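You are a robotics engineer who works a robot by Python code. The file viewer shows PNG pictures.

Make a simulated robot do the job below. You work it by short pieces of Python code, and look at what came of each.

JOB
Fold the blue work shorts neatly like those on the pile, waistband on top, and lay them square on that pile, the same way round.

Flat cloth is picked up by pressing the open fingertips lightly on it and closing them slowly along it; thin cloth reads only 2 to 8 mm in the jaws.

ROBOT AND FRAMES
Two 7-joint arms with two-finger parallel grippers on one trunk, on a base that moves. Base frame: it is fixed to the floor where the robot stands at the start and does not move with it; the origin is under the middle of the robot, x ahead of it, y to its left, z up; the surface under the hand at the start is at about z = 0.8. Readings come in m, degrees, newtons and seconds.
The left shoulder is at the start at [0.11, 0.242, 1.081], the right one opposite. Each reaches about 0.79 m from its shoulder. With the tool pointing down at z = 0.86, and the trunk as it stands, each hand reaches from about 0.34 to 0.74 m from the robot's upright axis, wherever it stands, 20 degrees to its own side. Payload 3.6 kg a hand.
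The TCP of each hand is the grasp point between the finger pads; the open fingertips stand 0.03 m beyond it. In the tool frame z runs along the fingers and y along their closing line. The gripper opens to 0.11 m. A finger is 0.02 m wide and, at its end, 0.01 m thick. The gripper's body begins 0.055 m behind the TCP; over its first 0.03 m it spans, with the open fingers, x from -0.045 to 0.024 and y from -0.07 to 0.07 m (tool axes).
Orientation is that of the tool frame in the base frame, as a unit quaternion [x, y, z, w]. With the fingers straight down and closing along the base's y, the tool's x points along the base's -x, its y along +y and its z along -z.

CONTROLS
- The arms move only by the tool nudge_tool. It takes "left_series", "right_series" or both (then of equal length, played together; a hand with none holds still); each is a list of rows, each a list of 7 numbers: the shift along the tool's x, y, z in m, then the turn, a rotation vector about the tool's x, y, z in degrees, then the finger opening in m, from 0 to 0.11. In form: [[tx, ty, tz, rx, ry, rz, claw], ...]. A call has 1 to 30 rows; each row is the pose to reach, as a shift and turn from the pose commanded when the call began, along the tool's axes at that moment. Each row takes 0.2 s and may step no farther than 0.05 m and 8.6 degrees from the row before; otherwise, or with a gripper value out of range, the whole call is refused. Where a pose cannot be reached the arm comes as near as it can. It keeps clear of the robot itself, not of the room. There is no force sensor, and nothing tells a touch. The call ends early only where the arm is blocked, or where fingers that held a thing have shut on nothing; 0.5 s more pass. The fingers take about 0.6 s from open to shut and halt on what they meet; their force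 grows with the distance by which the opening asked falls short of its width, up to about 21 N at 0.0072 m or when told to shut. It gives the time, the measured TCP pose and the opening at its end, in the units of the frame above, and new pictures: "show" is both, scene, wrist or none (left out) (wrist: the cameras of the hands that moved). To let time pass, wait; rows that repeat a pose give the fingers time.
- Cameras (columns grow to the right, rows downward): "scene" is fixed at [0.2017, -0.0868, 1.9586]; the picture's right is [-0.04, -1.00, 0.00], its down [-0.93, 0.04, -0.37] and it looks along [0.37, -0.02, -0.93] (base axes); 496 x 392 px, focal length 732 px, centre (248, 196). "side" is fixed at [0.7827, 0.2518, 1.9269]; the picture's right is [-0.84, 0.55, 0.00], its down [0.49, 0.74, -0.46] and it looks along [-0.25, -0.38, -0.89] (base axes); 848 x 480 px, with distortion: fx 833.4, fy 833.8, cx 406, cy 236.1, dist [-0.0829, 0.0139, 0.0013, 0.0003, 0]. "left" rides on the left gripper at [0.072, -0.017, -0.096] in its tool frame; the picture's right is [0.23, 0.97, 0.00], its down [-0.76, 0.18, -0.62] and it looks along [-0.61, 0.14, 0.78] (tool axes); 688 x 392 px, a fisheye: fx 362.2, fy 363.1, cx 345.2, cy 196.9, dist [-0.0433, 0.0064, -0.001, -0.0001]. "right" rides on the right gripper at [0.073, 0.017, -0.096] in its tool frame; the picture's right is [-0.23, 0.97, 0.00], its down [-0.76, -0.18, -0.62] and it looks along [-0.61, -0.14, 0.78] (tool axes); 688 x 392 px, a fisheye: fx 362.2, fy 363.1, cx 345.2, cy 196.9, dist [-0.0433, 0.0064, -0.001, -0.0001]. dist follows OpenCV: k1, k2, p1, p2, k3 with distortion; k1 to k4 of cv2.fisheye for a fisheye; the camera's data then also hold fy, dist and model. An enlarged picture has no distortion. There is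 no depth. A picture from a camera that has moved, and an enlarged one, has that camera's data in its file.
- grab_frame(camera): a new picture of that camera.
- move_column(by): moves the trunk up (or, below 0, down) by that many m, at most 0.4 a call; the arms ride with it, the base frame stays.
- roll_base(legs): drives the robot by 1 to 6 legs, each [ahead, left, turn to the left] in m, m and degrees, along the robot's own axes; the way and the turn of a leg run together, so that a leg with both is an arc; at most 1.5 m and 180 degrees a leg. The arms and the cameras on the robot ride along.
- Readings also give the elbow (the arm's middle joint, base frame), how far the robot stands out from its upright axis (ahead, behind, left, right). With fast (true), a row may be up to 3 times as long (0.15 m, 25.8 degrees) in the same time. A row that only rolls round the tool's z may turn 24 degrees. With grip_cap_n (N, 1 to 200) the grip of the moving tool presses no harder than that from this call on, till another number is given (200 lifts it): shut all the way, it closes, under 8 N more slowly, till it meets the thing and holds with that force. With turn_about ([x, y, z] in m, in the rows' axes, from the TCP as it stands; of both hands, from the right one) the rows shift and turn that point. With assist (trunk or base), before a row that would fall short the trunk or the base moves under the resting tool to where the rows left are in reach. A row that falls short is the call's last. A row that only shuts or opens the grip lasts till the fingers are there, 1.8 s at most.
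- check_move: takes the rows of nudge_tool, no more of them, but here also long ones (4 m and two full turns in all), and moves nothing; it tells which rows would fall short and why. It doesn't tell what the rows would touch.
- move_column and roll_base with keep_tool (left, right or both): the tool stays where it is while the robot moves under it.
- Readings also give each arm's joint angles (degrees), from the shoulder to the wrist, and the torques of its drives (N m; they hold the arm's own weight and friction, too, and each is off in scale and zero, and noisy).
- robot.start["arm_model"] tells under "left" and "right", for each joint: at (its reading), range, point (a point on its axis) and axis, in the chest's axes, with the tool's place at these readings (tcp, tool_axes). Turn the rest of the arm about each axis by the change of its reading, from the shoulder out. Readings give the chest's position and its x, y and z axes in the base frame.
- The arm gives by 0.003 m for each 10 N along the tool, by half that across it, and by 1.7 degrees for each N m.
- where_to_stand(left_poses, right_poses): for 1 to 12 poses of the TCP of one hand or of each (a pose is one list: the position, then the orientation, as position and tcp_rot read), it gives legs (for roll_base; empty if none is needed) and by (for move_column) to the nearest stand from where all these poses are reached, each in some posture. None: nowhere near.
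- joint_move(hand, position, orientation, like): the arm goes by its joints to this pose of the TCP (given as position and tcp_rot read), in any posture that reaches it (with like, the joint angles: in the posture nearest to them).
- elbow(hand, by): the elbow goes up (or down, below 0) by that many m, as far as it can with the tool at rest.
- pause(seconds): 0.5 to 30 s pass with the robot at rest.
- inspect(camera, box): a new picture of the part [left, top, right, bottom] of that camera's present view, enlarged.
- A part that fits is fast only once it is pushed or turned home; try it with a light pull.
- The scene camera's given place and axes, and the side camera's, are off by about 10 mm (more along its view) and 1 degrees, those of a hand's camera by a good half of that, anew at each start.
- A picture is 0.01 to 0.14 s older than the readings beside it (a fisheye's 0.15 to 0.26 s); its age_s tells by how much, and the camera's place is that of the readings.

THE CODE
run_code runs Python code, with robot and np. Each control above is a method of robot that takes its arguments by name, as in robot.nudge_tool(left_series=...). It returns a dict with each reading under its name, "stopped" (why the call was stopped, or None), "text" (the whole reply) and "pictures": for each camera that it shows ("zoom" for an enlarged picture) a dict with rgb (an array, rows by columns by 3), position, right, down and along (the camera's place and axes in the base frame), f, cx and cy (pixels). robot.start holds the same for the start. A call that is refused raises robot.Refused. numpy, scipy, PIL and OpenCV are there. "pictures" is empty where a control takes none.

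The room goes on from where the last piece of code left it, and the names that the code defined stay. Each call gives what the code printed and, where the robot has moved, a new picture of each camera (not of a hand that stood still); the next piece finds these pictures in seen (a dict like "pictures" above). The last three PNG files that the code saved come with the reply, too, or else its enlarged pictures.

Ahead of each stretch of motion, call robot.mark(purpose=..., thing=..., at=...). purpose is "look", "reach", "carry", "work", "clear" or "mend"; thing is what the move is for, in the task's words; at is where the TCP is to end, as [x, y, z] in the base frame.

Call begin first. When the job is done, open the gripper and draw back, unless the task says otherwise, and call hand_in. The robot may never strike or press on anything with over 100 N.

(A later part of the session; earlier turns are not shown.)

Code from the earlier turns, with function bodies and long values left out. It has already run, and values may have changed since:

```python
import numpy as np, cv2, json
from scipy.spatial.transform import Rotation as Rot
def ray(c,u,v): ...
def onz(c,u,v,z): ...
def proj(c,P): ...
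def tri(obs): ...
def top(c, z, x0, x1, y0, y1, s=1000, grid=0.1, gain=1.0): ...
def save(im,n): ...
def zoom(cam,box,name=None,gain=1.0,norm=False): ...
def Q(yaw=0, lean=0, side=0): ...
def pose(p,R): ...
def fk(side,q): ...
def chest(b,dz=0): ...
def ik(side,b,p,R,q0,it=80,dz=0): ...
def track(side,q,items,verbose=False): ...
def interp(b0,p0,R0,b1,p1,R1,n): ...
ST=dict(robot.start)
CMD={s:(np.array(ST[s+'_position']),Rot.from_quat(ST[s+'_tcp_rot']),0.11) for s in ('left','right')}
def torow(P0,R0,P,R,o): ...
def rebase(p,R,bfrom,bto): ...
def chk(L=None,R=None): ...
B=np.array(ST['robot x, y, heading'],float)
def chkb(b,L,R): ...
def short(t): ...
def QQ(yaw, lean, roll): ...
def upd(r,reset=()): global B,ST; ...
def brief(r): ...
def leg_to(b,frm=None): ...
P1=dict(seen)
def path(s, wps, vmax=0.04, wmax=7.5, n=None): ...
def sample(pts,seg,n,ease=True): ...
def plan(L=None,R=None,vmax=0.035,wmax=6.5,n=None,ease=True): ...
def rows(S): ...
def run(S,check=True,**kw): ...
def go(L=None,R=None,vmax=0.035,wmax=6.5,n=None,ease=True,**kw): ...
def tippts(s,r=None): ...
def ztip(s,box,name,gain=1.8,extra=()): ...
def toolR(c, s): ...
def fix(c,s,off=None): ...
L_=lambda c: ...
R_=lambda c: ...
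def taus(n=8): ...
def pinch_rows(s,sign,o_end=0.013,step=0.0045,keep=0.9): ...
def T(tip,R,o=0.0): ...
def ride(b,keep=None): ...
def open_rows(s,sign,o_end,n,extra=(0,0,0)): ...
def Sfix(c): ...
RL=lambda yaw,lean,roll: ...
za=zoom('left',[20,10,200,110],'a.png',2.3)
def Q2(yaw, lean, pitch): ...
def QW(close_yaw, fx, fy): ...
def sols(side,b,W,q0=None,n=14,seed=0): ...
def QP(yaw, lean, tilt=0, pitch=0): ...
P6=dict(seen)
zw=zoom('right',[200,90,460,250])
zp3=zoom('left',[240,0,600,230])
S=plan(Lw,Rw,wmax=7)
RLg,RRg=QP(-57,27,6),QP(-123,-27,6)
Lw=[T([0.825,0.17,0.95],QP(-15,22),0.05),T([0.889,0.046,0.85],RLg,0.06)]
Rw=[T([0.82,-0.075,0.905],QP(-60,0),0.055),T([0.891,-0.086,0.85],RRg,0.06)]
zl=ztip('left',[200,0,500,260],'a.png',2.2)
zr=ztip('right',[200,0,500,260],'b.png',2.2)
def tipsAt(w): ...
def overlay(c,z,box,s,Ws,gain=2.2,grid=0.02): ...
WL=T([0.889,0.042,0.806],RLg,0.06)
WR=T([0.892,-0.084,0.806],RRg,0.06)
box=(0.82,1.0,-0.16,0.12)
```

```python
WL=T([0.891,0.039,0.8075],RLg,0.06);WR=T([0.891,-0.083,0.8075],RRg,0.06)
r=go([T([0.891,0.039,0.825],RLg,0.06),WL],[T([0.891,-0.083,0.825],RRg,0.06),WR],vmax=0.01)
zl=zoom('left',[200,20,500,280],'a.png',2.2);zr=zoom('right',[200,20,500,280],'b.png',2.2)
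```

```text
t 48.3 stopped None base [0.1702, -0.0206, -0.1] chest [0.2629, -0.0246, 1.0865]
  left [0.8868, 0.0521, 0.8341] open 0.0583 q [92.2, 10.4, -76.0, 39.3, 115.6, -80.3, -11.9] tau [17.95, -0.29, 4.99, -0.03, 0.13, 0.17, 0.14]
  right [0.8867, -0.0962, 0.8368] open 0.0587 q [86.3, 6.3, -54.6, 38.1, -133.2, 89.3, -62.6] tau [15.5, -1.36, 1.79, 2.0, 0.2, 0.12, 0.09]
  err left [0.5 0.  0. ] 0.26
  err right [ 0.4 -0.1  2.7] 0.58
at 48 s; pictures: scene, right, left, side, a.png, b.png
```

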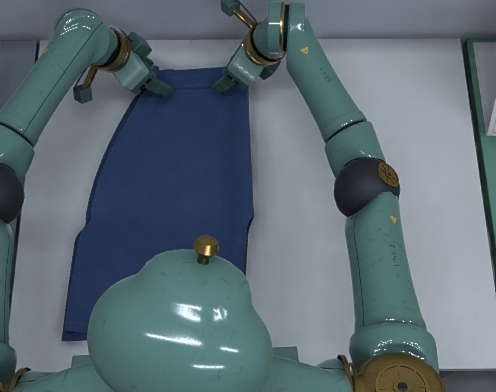

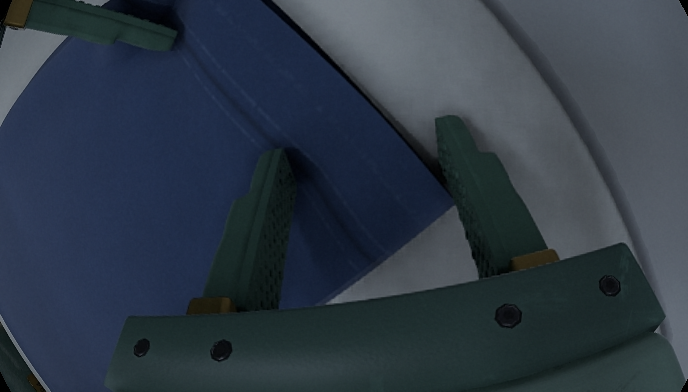

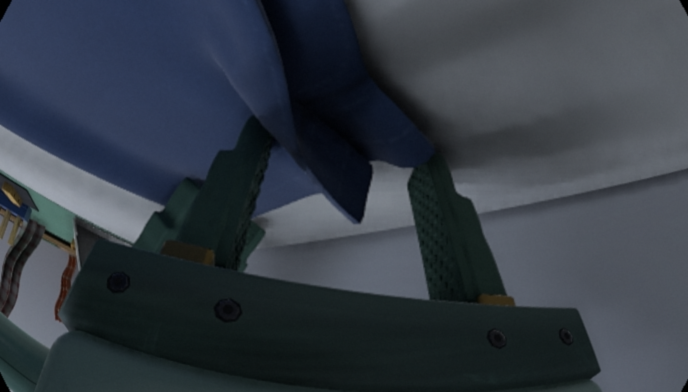

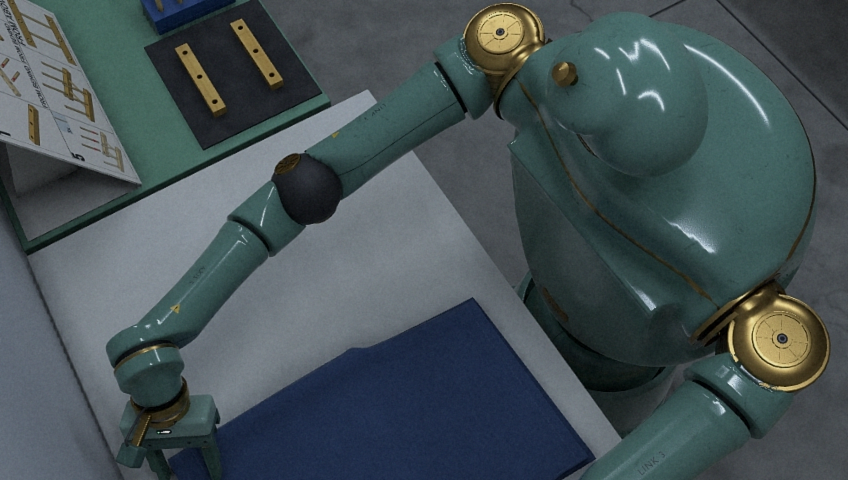

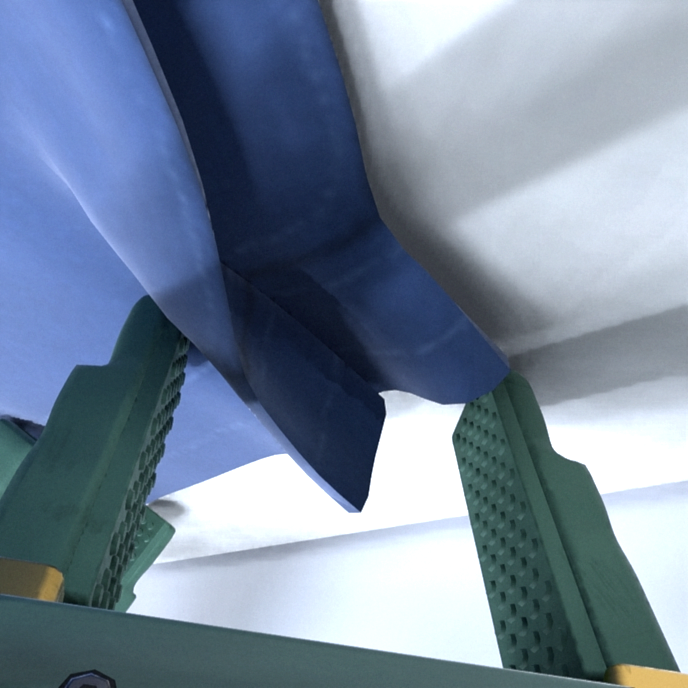

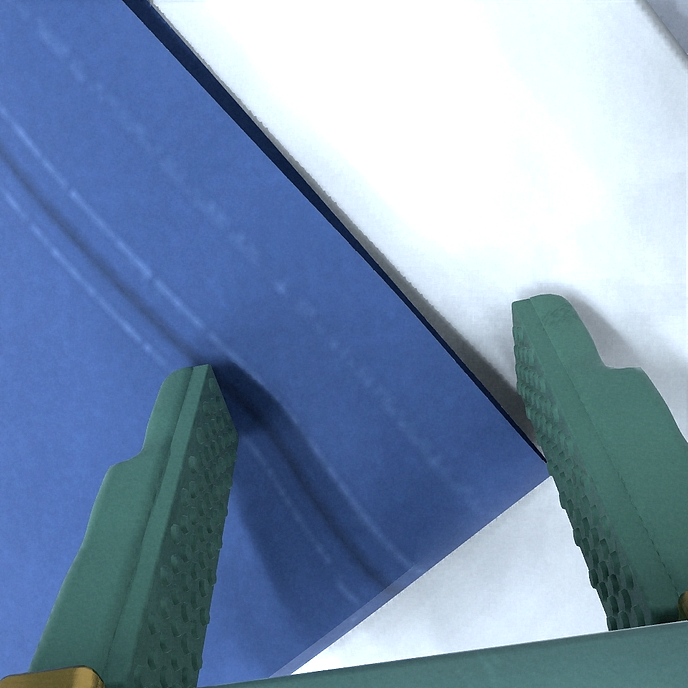

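```python
def roterr(s): return np.degrees((CMD[s][1].inv()*Rot.from_quat(ST[s+'_tcp_rot'])).as_rotvec()).round(2)
print(roterr('left'),roterr('right'))
r=go([T([0.8915,0.039,0.8042],RLg,0.06)],None,n=1)
print(roterr('left'),roterr('right'))
for s in ('left','right'): print(s,tippts(s)[:,2].round(4))
zl=zoom('left',[200,20,500,280],'a.png',2.2)
```

```text
[-0.18  0.07  0.17] [ 0.1   0.46 -0.34]
t 49.1 stopped None base [0.1702, -0.0206, -0.1] chest [0.2621, -0.0247, 1.0866]
  left [0.8867, 0.0519, 0.8339] open 0.0598 q [92.1, 10.3, -76.0, 39.3, 115.3, -80.0, -12.1] tau [15.27, 0.86, 3.7, -0.16, -0.28, 0.28, 0.19]
  right [0.8863, -0.0961, 0.8368] open 0.059 q [86.3, 6.2, -54.5, 37.9, -133.1, 89.2, -62.7] tau [15.97, -1.62, 1.91, 2.33, 0.27, 0.28, 0.09]
  err left [-0.1 -0.2  3.1] 0.44
[-0.31  0.05  0.3 ] [ 0.1   0.46 -0.34]
left [0.8053 0.8062 0.8153 0.8144 0.8002 0.7993 0.8084 0.8093]
right [0.8177 0.8186 0.8093 0.8084 0.8122 0.8113 0.8021 0.803 ]
at 49 s; pictures: scene, side, a.png
```

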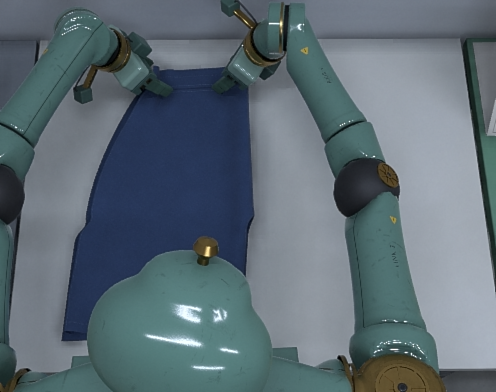

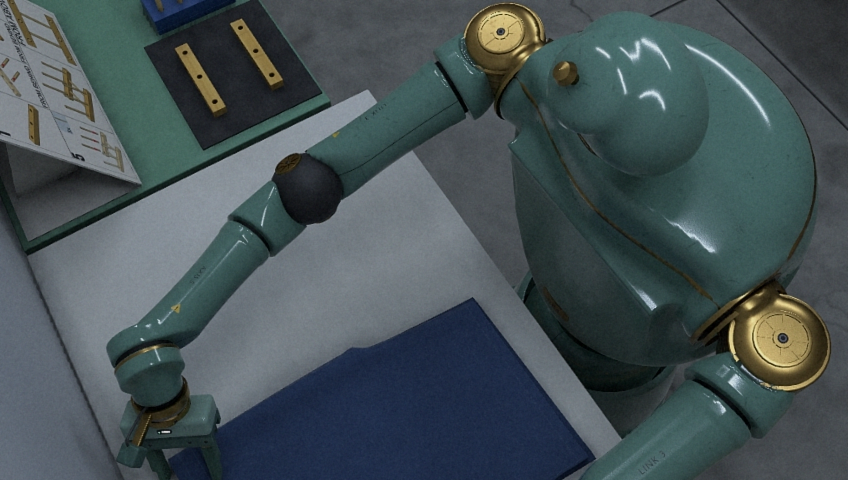

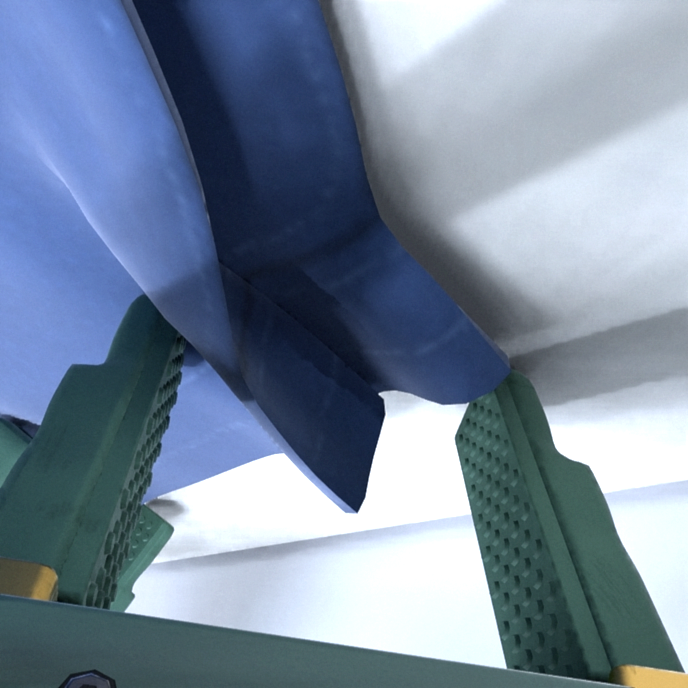

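```python
from scipy.optimize import brentq
def scoop_rows(s,yaw,lean,tilt0,xlow,o_end=0.018,step=0.005,tmax=15):
    P,R,o=CMD[s]
    inner=lambda o_:np.array([xlow,-o_/2,0.03]); outer=lambda o_:np.array([xlow,o_/2+0.004,0.03])
    A=P+R.apply(inner(o)); dz=R.apply(inner(o)-outer(o))[2]
    n=int(np.ceil((o-o_end)/step));W=[]
    for k in range(1,n+1):
        ok=o+(o_end-o)*k/n
        f=lambda t:QP(yaw,lean,t).apply(inner(ok)-outer(ok))[2]-dz
        t=min(brentq(f,0.5,60),tmax);Rk=QP(yaw,lean,t)
        W.append((A-Rk.apply(inner(ok)),Rk,ok))
    Pe=A-Rk.apply(inner(0.012))
    return W+[(Pe,Rk,0.0)]*3
robot.mark(purpose='work',thing='blue work shorts: pinch the waistband corners',at=[0.87,0.04,0.835])
S={'left':scoop_rows('left',-57,27,6,0.01),'right':scoop_rows('right',-123,-27,6,-0.01)}
for s in S: print(s,S[s][-1][0].round(3),S[s][-1][1].apply([0,0,1]).round(2))
r=run(S)
zl=zoom('left',[200,20,500,280],'a.png',2.2);zr=zoom('right',[200,20,500,280],'b.png',2.2)
```

```text
left [0.87  0.042 0.831] [ 0.02 -0.51 -0.86]
right [ 0.87  -0.086  0.835] [ 0.02  0.51 -0.86]
t 52.1 stopped None base [0.1702, -0.0206, -0.1] chest [0.2626, -0.0247, 1.0865]
  left [0.8716, 0.0425, 0.8342] open 0.0076 q [91.8, 6.0, -71.1, 29.3, 123.9, -89.6, -16.7] tau [13.74, -0.7, 2.58, 0.22, -0.1, -0.47, 0.19]
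  right [0.87, -0.0859, 0.838] open 0.005 q [88.8, 2.7, -54.4, 28.0, -127.8, 95.7, -72.3] tau [15.72, -1.21, 1.06, 2.14, -0.03, 0.13, 0.13]
  err left [1.3 0.7 2.8] 0.34
  err right [ 0.2 -0.1  3.3] 0.28
at 52 s; pictures: scene, right, left, side, a.png, b.png
```

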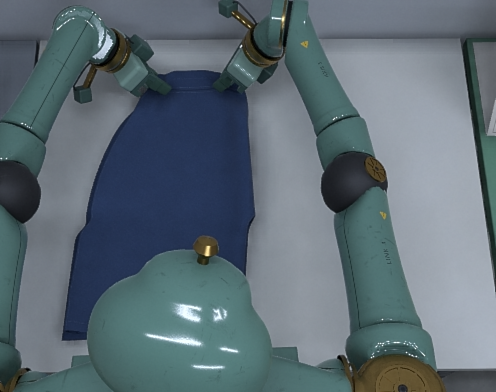

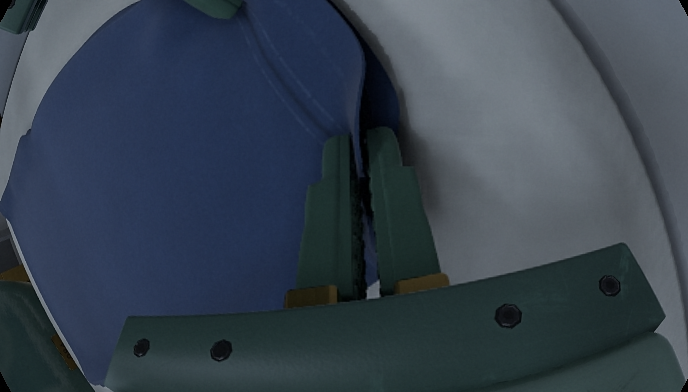

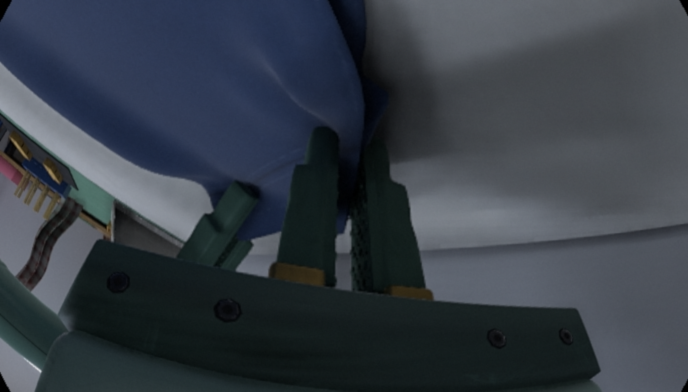

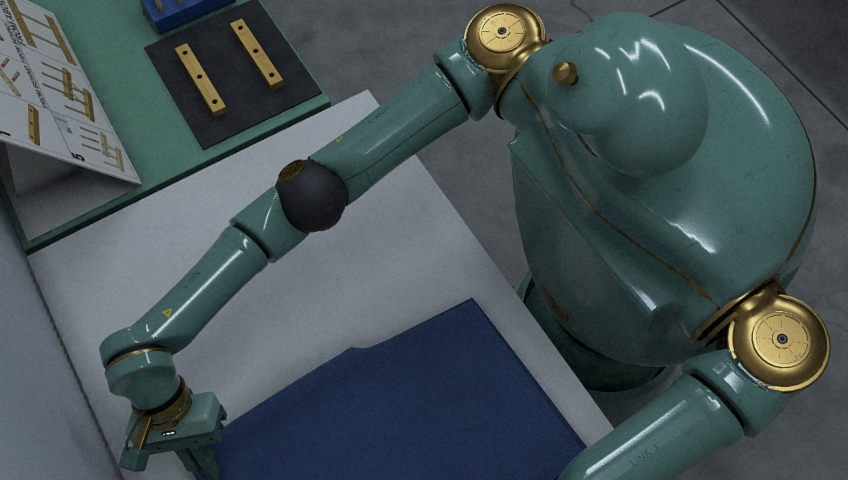

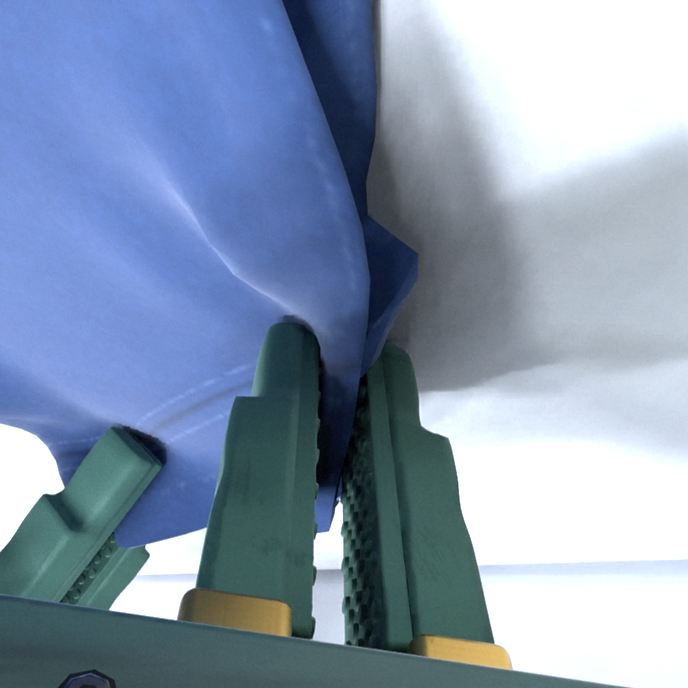

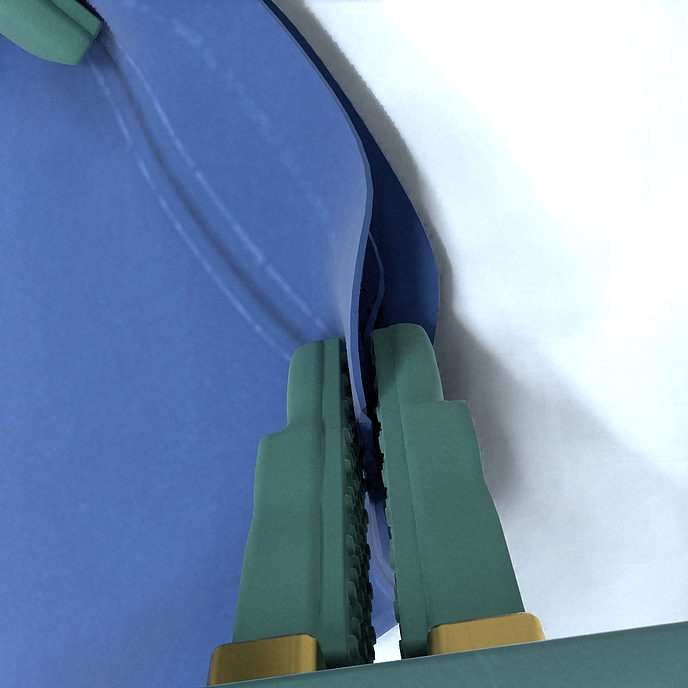

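```python
def tip(s): return CMD[s][0]+CMD[s][1].apply([0,0,0.03])
print(tip('left').round(3),tip('right').round(3))
def F2(x,z,pitch,tilt=15,dy=0):
    return T([x,0.027+dy,z],QP(-57,27,tilt,pitch)),T([x-0.002,-0.071+dy,z],QP(-123,-27,tilt,pitch))
A=[F2(0.850,0.842,4),F2(0.812,0.892,12),F2(0.765,0.945,24)]
S=plan([a[0] for a in A],[a[1] for a in A],vmax=0.02,wmax=4);print(len(S['left']),robot.check_move(**rows(S))['text'])
for bx in (-0.08,-0.10):
  for pt in (45,55,65):
    C=[F2(0.765+bx-0.17,0.945,24),F2(0.45,0.885,pt-12),F2(0.412,0.835,pt)]
    print(bx,pt,chkb((bx,B[1],0),[a[0] for a in C],[a[1] for a in C])[:300])
```

```text
[0.871 0.027 0.806] [ 0.87  -0.071  0.809]
10 every row is in reach
-0.08 45 right hand would fall short: row 3 (row 3: joint 5 at its end (1 is at the shoulder); short by 0.033 m and 6.0 degrees; another posture of the arm reaches the last pose; with assist the robot looks for a place from which the rows are in reach)
-0.08 55 right hand would fall short: row 3 (row 3: joint 5 at its end (1 is at the shoulder); short by 0.067 m and 12.0 degrees; another posture of the arm reaches the last pose; with assist the robot looks for a place from which the rows are in reach)
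-0.08 65 right hand would fall short: row 2, 3 (row 2: joint 5 at its end (1 is at the shoulder); short by 0.024 m and 7.0 degrees; another posture of the arm reaches the last pose; with assist the robot looks for a place from which the rows are in reach)
-0.1 45 right hand would fall short: row 3 (row 3: joint 5 at its end (1 is at the shoulder); short by 0.028 m and 5.0 degrees; another posture of the arm reaches the last pose; with assist the robot looks for a place from which the rows are in reach)
-0.1 55 right hand would fall short: row 3 (row 3: joint 5 at its end (1 is at the shoulder); short by 0.062 m and 11.0 degrees; another posture of the arm reaches the last pose; with assist the robot looks for a place from which the rows are in reach)
-0.1 65 right hand would fall short: row 2, 3 (row 2: joint 5 at its end (1 is at the shoulder); short by 0.019 m and 6.0 degrees; another posture of the arm reaches the last pose; with assist the robot looks for a place from which the rows are in reach)
at 52 s; pictures: scene, side
```

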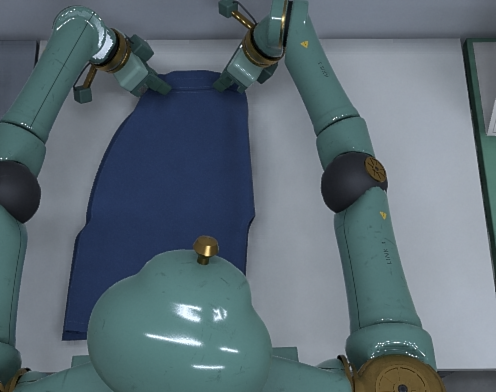

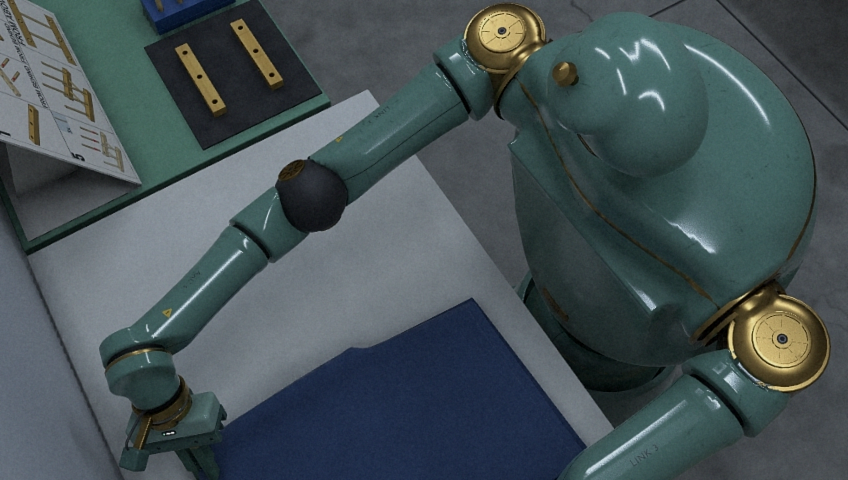

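```python
robot.mark(purpose='work',thing='blue work shorts: fold the waist over the legs',at=[0.40,0.04,0.85])
r=run(S)
zl=zoom('left',[200,0,500,260],'a.png',2.2);zr=zoom('right',[200,0,500,260],'b.png',2.2);zs=zoom('scene',[60,0,320,200],'c.png',1.8)
```

```text
t 54.6 stopped None base [0.1702, -0.0206, -0.1] chest [0.2633, -0.0248, 1.0871]
  left [0.7552, 0.0421, 0.9675] open 0.0068 q [99.2, 38.2, -76.9, 105.5, 99.7, -73.9, 21.7] tau [14.32, -0.31, 8.88, -0.93, 0.0, 0.48, 0.16]
  right [0.7527, -0.0868, 0.9677] open 0.0047 q [78.8, 28.7, -49.6, 105.5, -143.6, 98.6, -35.0] tau [16.31, 0.64, 6.27, 2.08, 0.06, -0.51, 0.07]
  err left [ 1.3 -0.2 -0.8] 0.47
  err right [ 0.8 -0.5 -0.6] 0.13
at 55 s; pictures: scene, right, left, side, a.png, b.png, c.png
```

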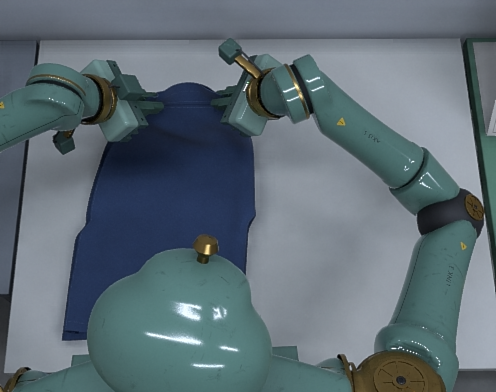

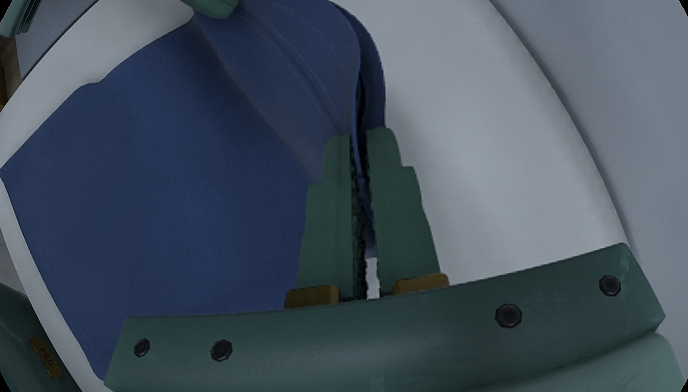

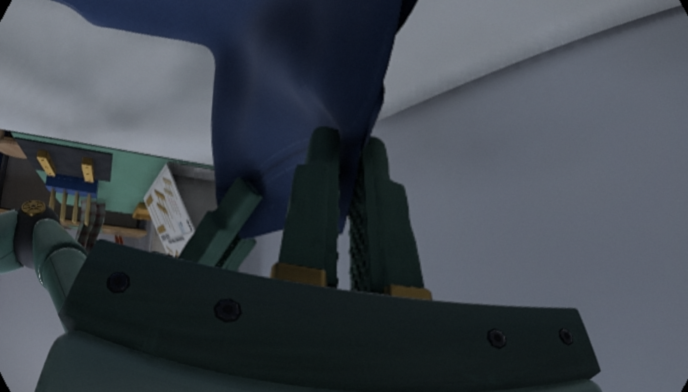

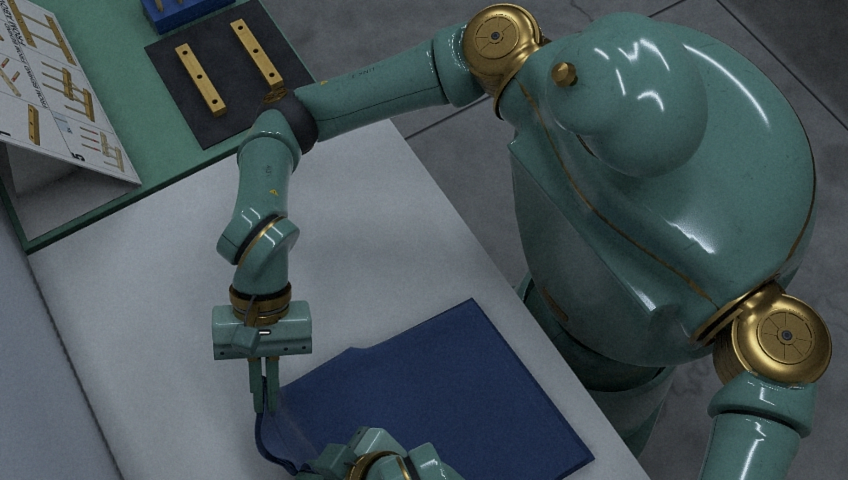

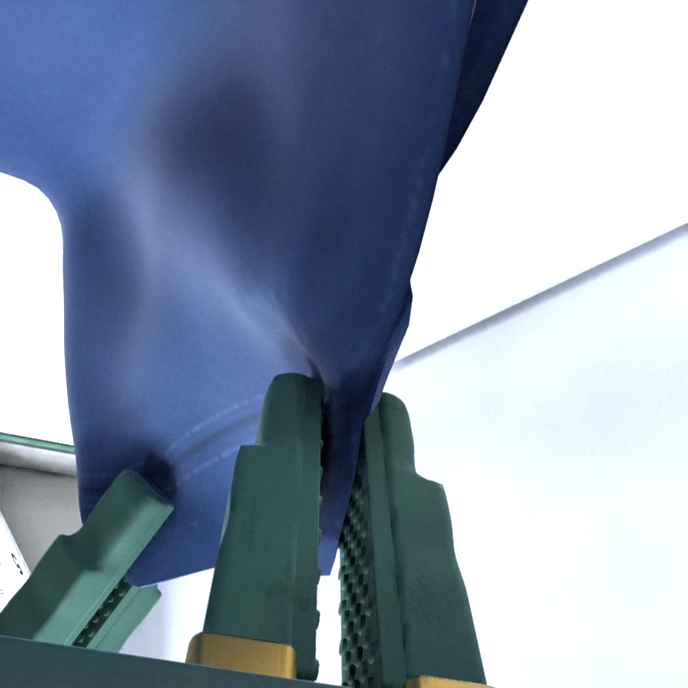

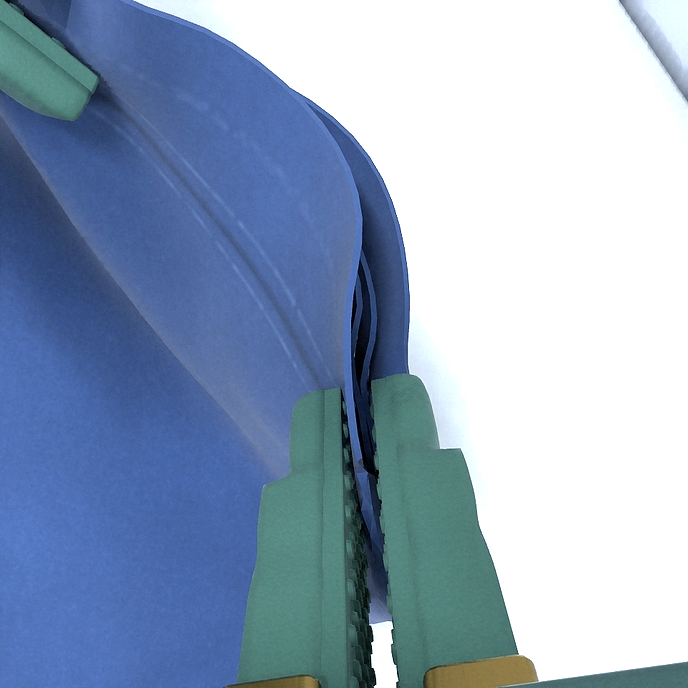

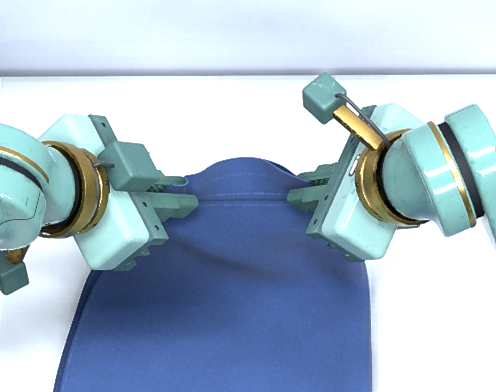

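```python
for bx in (-0.09,):
  for pt,lnR,ywR in ((35,27,-123),(40,27,-123),(45,20,-123),(45,20,-110),(50,15,-110),(50,20,-100)):
    L=[F2(0.765+bx-0.17,0.945,24)[0],F2(0.45,0.885,pt-6)[0],F2(0.412,0.835,pt)[0]]
    R=[F2(0.765+bx-0.17,0.945,24)[1],T([0.448,-0.071,0.885],QP((ywR-123)/2,-(27+lnR)/2,15,pt-6)),T([0.41,-0.071,0.835],QP(ywR,-lnR,15,pt))]
    print(bx,pt,lnR,ywR,R[-1][1].apply([0,0,1]).round(2),chkb((bx,B[1],0),L,R)[:150])
```

```text
-0.09 35 27 -123 [ 0.51  0.51 -0.69] every row is in reach
-0.09 40 27 -123 [ 0.57  0.51 -0.65] right hand would fall short: row 3 (row 3: joint 5 at its end (1 is at the shoulder); short by 0.018 m and 2.0 degrees; another posture of the arm rea
-0.09 45 20 -123 [ 0.62  0.42 -0.67] right hand would fall short: row 3 (row 3: joint 5 at its end (1 is at the shoulder); short by 0.031 m and 3.0 degrees; another posture of the arm rea
-0.09 45 20 -110 [ 0.55  0.4  -0.73] every row is in reach
-0.09 50 15 -110 [ 0.61  0.32 -0.72] right hand would fall short: row 3 (row 3: joint 5 at its end (1 is at the shoulder); short by 0.025 m and 4.0 degrees; another posture of the arm rea
-0.09 50 20 -100 [ 0.57  0.37 -0.73] right hand would fall short: row 3 (row 3: joint 5 at its end (1 is at the shoulder); short by 0.007 m and 1.0 degrees; another posture of the arm rea
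at 55 s; pictures: scene, side
```

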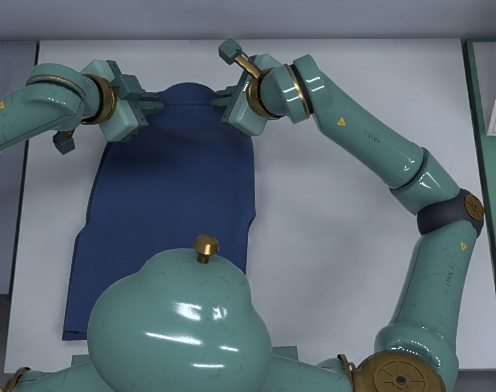

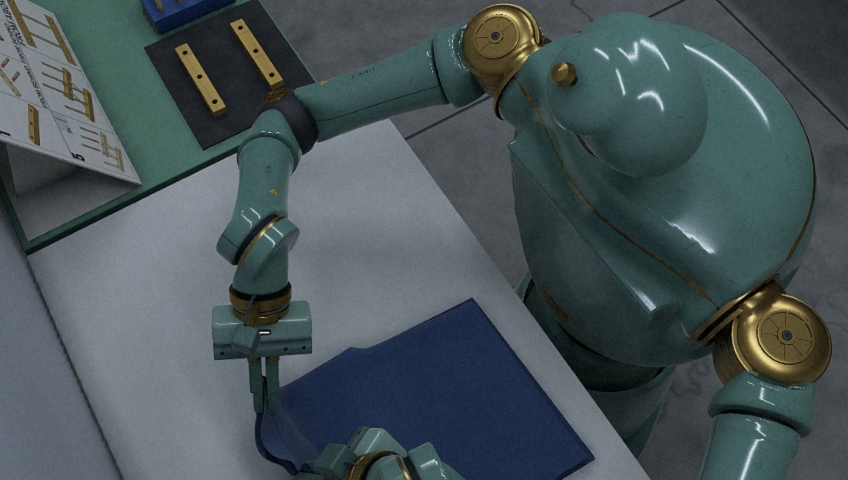

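```python
print(proj(P1['side'],np.array([[-0.36,0,0],[-0.4,0.15,0],[-0.4,-0.15,0]])))
r=ride((B[0]-0.26,B[1],B[2]))
print(tip('left').round(3),tip('right').round(3))
```

```text
[[727.91100634 290.7330589 ]
 [779.96772254 328.72119769]
 [700.07775574 239.07266941]]
t 56.7 stopped None base [-0.0891, -0.0253, -0.1] chest [0.0039, -0.025, 1.0867]
  left [0.496, 0.0418, 0.9663] open 0.0068 q [99.2, 38.1, -76.9, 105.4, 99.8, -73.9, 21.6] tau [15.39, -0.25, 9.07, -0.85, 0.03, 0.44, 0.14]
  right [0.493, -0.0875, 0.9668] open 0.0047 q [78.8, 28.7, -49.6, 105.5, -143.5, 98.7, -35.1] tau [16.43, -0.29, 6.32, 1.62, 0.05, -0.51, 0.04]
[0.507 0.027 0.943] [ 0.504 -0.072  0.943]
at 57 s; pictures: scene, right, left, side
```

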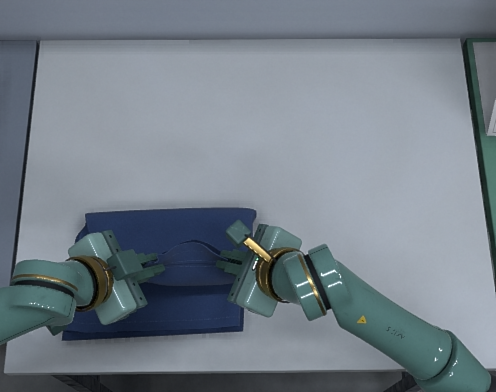

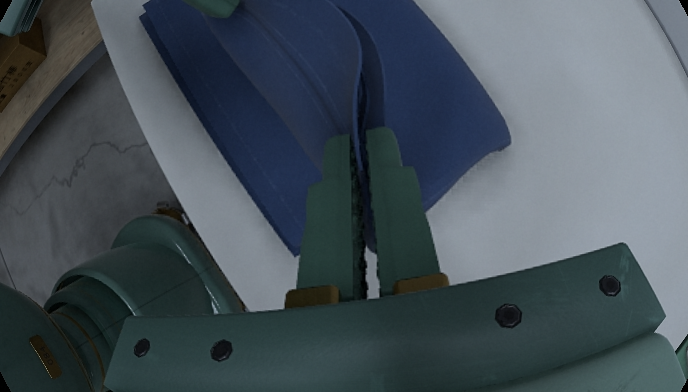

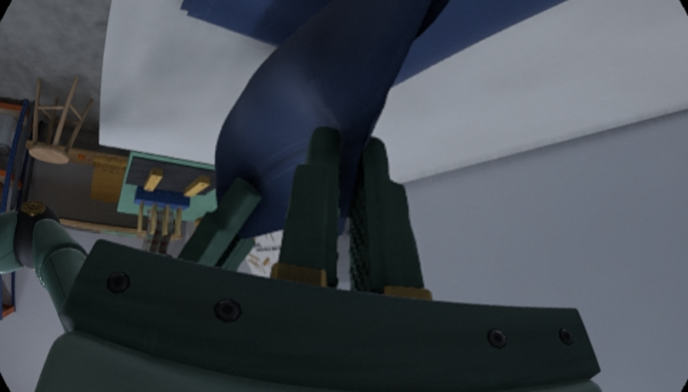

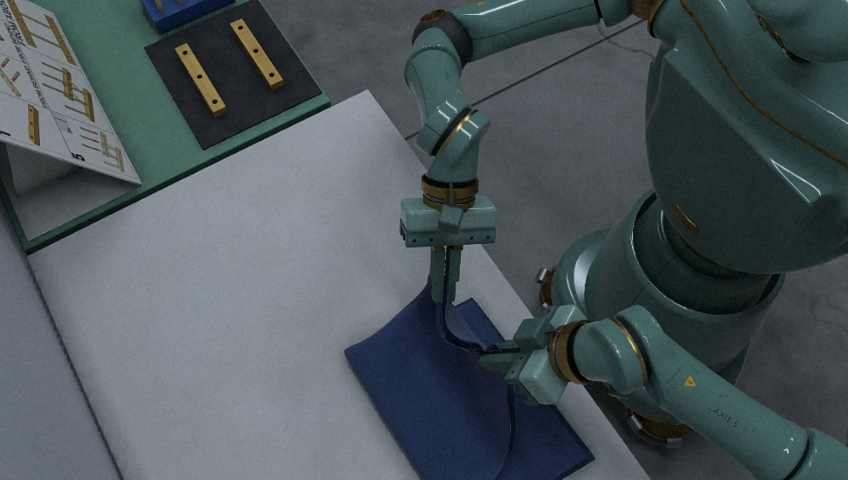

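```python
best=None
for pt in (62,58,54,50,46,42):
    L=[T([0.455,0.025,0.893],QP(-66,27,15,24+(pt+6-24)*0.55)),T([0.413,0.024,0.832],QP(-75,27,15,pt+6))]
    R=[T([0.453,-0.075,0.893],QP(-114,-27,15,24+(pt-24)*0.55)),T([0.411,-0.077,0.832],QP(-105,-27,15,pt))]
    S=plan(L,R,vmax=0.018,wmax=4.5);t=robot.check_move(**rows(S))['text'];print(pt,R[-1][1].apply([0,0,1]).round(2),t[:120])
    if 'every row' in t: break
def lowest(w,s):
    P,R,o=w;pts=[[x,y,z] for x in (-0.045,0.024) for y in (-0.07,0.07) for z in (-0.055,-0.085)]
    cy=-0.017 if s=='left' else 0.017
    pts+=[[0.072+a,cy+b,-0.096+c] for a in (-0.02,0.025) for b in (-0.02,0.02) for c in (-0.03,0.01)]
    W=P+R.apply(pts);return W[np.argsort(W[:,2])[:3]].round(3)
print(lowest(S['left'][-1],'left'));print(lowest(S['right'][-1],'right'))
```

```text
62 [ 0.7   0.49 -0.52] right hand would fall short: row 8, 9, 10, 11 (row 8: joint 5 at its end (1 is at the shoulder); short by 0.016 m and 4.
58 [ 0.66  0.49 -0.57] right hand would fall short: row 8, 9, 10 (row 8: joint 5 at its end (1 is at the shoulder); short by 0.018 m and 4.0 de
54 [ 0.62  0.49 -0.62] right hand would fall short: row 8, 9, 10 (row 8: joint 5 at its end (1 is at the shoulder); short by 0.006 m and 1.0 de
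50 [ 0.57  0.49 -0.66] right hand would fall short: row 8, 9 (row 8: joint 5 at its end (1 is at the shoulder); short by 0.005 m and 1.0 degree
46 [ 0.52  0.49 -0.7 ] every row is in reach
[[0.313 0.077 0.832]
 [0.336 0.159 0.838]
 [0.296 0.092 0.851]]
[[ 0.315 -0.148  0.832]
 [ 0.3   -0.163  0.853]
 [ 0.304 -0.088  0.865]]
at 57 s; pictures: scene, side
```

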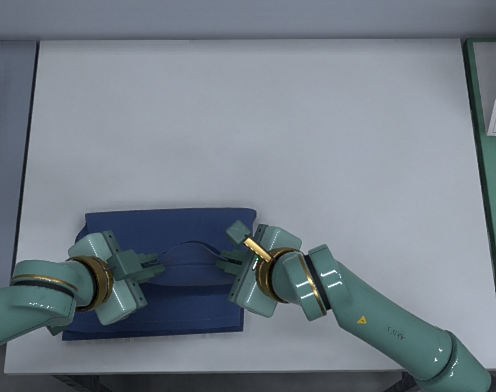

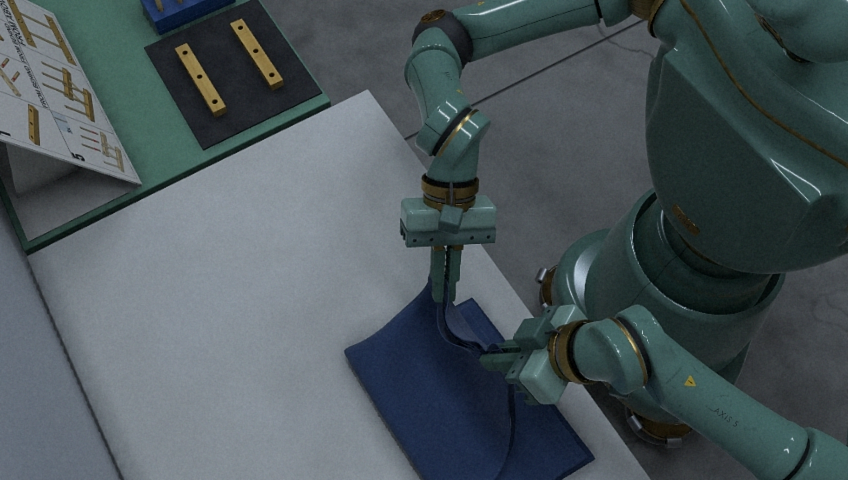

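```python
r=run(S)
zs=zoom('scene',[40,180,300,390],'b.png',1.8)
save(top(Sfix(zs),0.82,0.33,0.70,-0.2,0.26,s=1900,grid=0.05,gain=1.7),'a.png')
zsd=zoom('side',[330,260,640,480],'c.png',2.0)
```

```text
t 59.1 stopped None base [-0.0886, -0.0252, -0.1] chest [0.0029, -0.0249, 1.0875]
  left [0.3937, 0.0386, 0.8515] open 0.0068 q [76.7, 45.5, -84.9, 133.1, 44.4, -70.3, 23.7] tau [9.89, 1.38, 6.83, 0.89, -0.31, -0.11, 0.2]
  right [0.3937, -0.0915, 0.8534] open 0.0047 q [76.0, 45.1, -80.2, 131.5, -164.3, 71.6, -19.9] tau [12.33, 2.32, 6.02, 1.35, -0.36, -0.37, 0.04]
  err left [-1.5 -0.1  0.4] 0.16
  err right [-1.6  0.2  0.5] 0.14
at 59 s; pictures: scene, right, left, side, b.png, a.png, c.png
```

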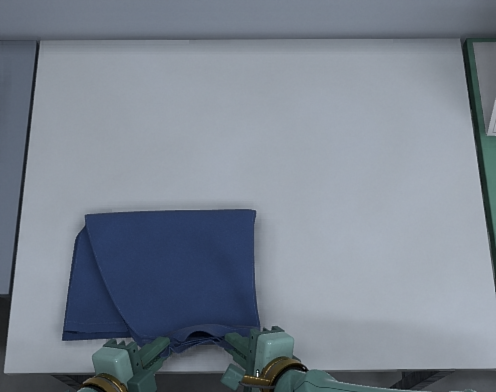

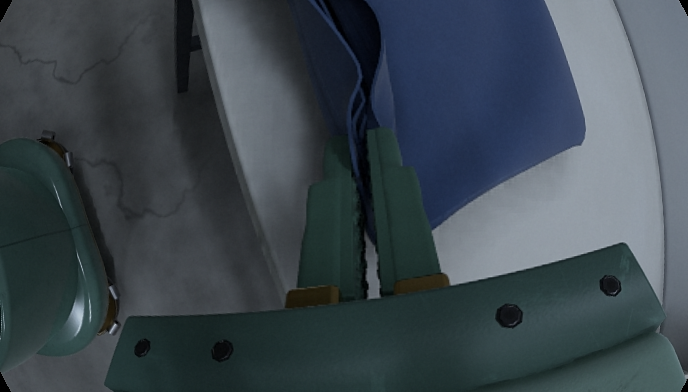

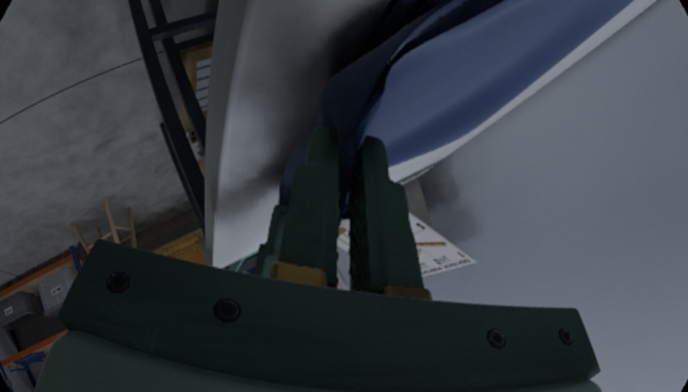

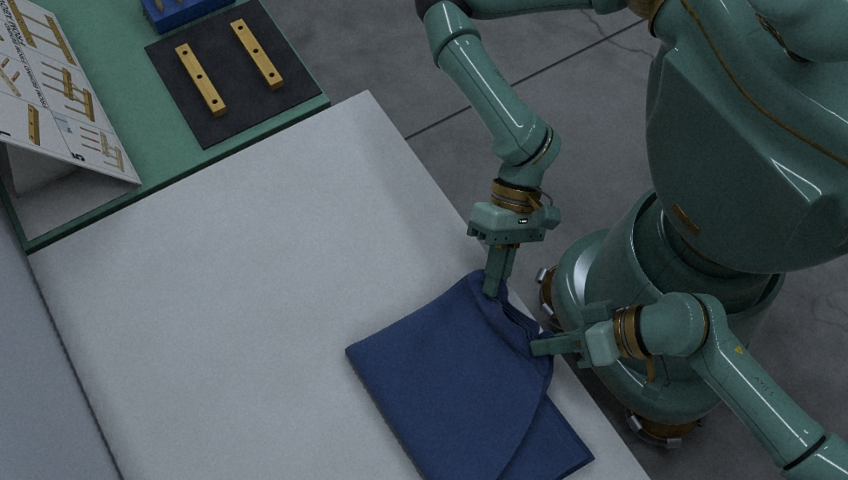

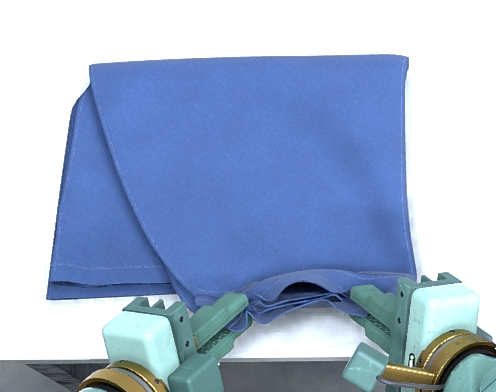

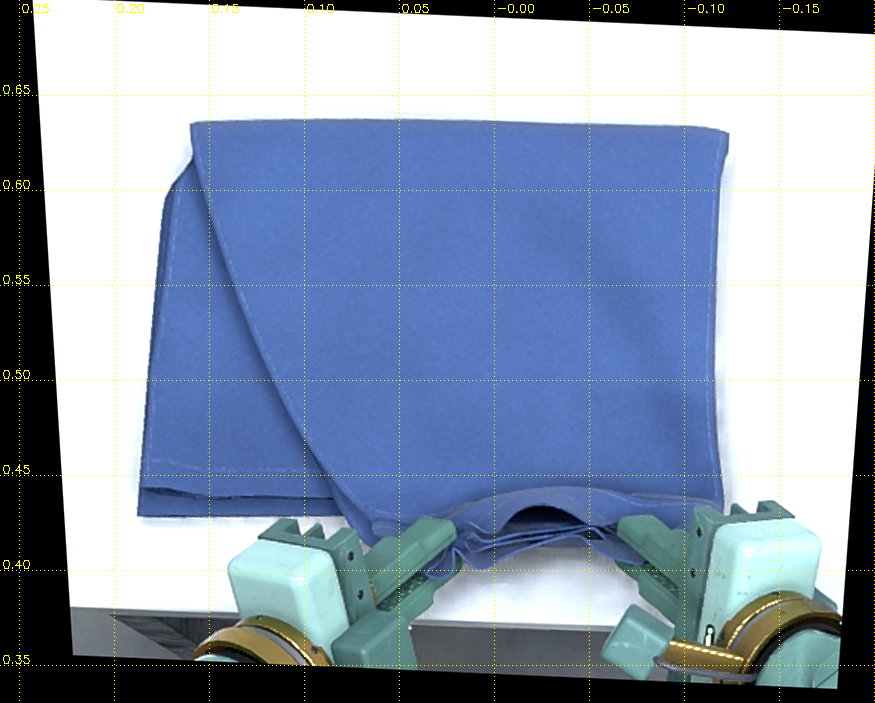

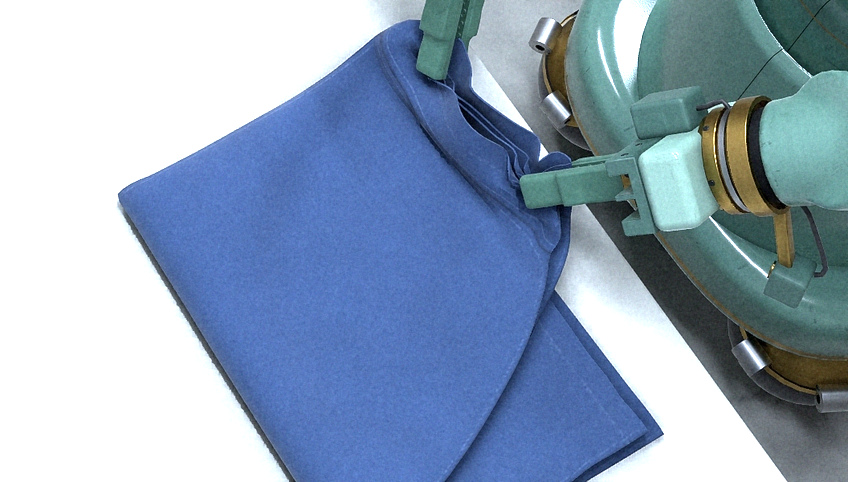

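```python
robot.mark(purpose='clear',thing='blue work shorts',at=[0.34,0.07,0.90])
for ptR in (44,40,36):
    L=[T([0.408,0.024,0.834],QP(-75,27,15,51),0.018),T([0.398,0.025,0.834],QP(-75,27,15,49),0.032),T([0.352,0.035,0.834],QP(-75,27,15,43),0.034),T([0.345,0.055,0.875],QP(-76,24,15,35),0.04)]
    R=[T([0.406,-0.077,0.834],QP(-105,-27,15,45),0.018),T([0.396,-0.078,0.834],QP(-105,-27,15,ptR),0.032),T([0.350,-0.085,0.834],QP(-105,-27,15,ptR-8),0.034),T([0.345,-0.10,0.875],QP(-104,-24,15,ptR-16),0.04)]
    CMD['left']=(CMD['left'][0],CMD['left'][1],0.007);CMD['right']=(CMD['right'][0],CMD['right'][1],0.005)
    S={'left':[L[0],L[1]],'right':[R[0],R[1]]}
    for s,W in (('left',L),('right',R)):
        pts=[(np.array(p),r_,o) for p,r_,o in W[1:]]
        S[s]+=sample(pts,np.array([4.,3.]),7,ease=False)
    t=robot.check_move(**rows(S))['text'];print(ptR,t[:200])
    if 'every row' in t: break
r=run(S)
zs=zoom('scene',[40,180,300,390])
save(top(Sfix(zs),0.82,0.33,0.70,-0.2,0.26,s=1900,grid=0.05,gain=1.7),'a.png')
zsd=zoom('side',[330,260,640,480],'c.png',2.0)
```

```text
44 every row is in reach
t 61.8 stopped None base [-0.0886, -0.0252, -0.1] chest [0.0031, -0.0248, 1.0874]
  left [0.3326, 0.0682, 0.9006] open 0.04 q [89.9, 51.1, -81.5, 142.8, 81.0, -81.4, 29.9] tau [9.38, 1.09, 6.73, -0.16, -0.31, 0.26, 0.19]
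  right [0.3354, -0.1129, 0.9011] open 0.04 q [85.4, 47.9, -74.0, 138.0, -138.4, 86.5, -22.8] tau [11.47, 0.64, 5.5, 0.55, -0.2, -0.52, 0.1]
  err left [-1.1 -0.1  1.2] 0.26
  err right [-1.3  0.4  0.5] 0.26
at 62 s; pictures: scene, right, left, side, a.png, c.png
```

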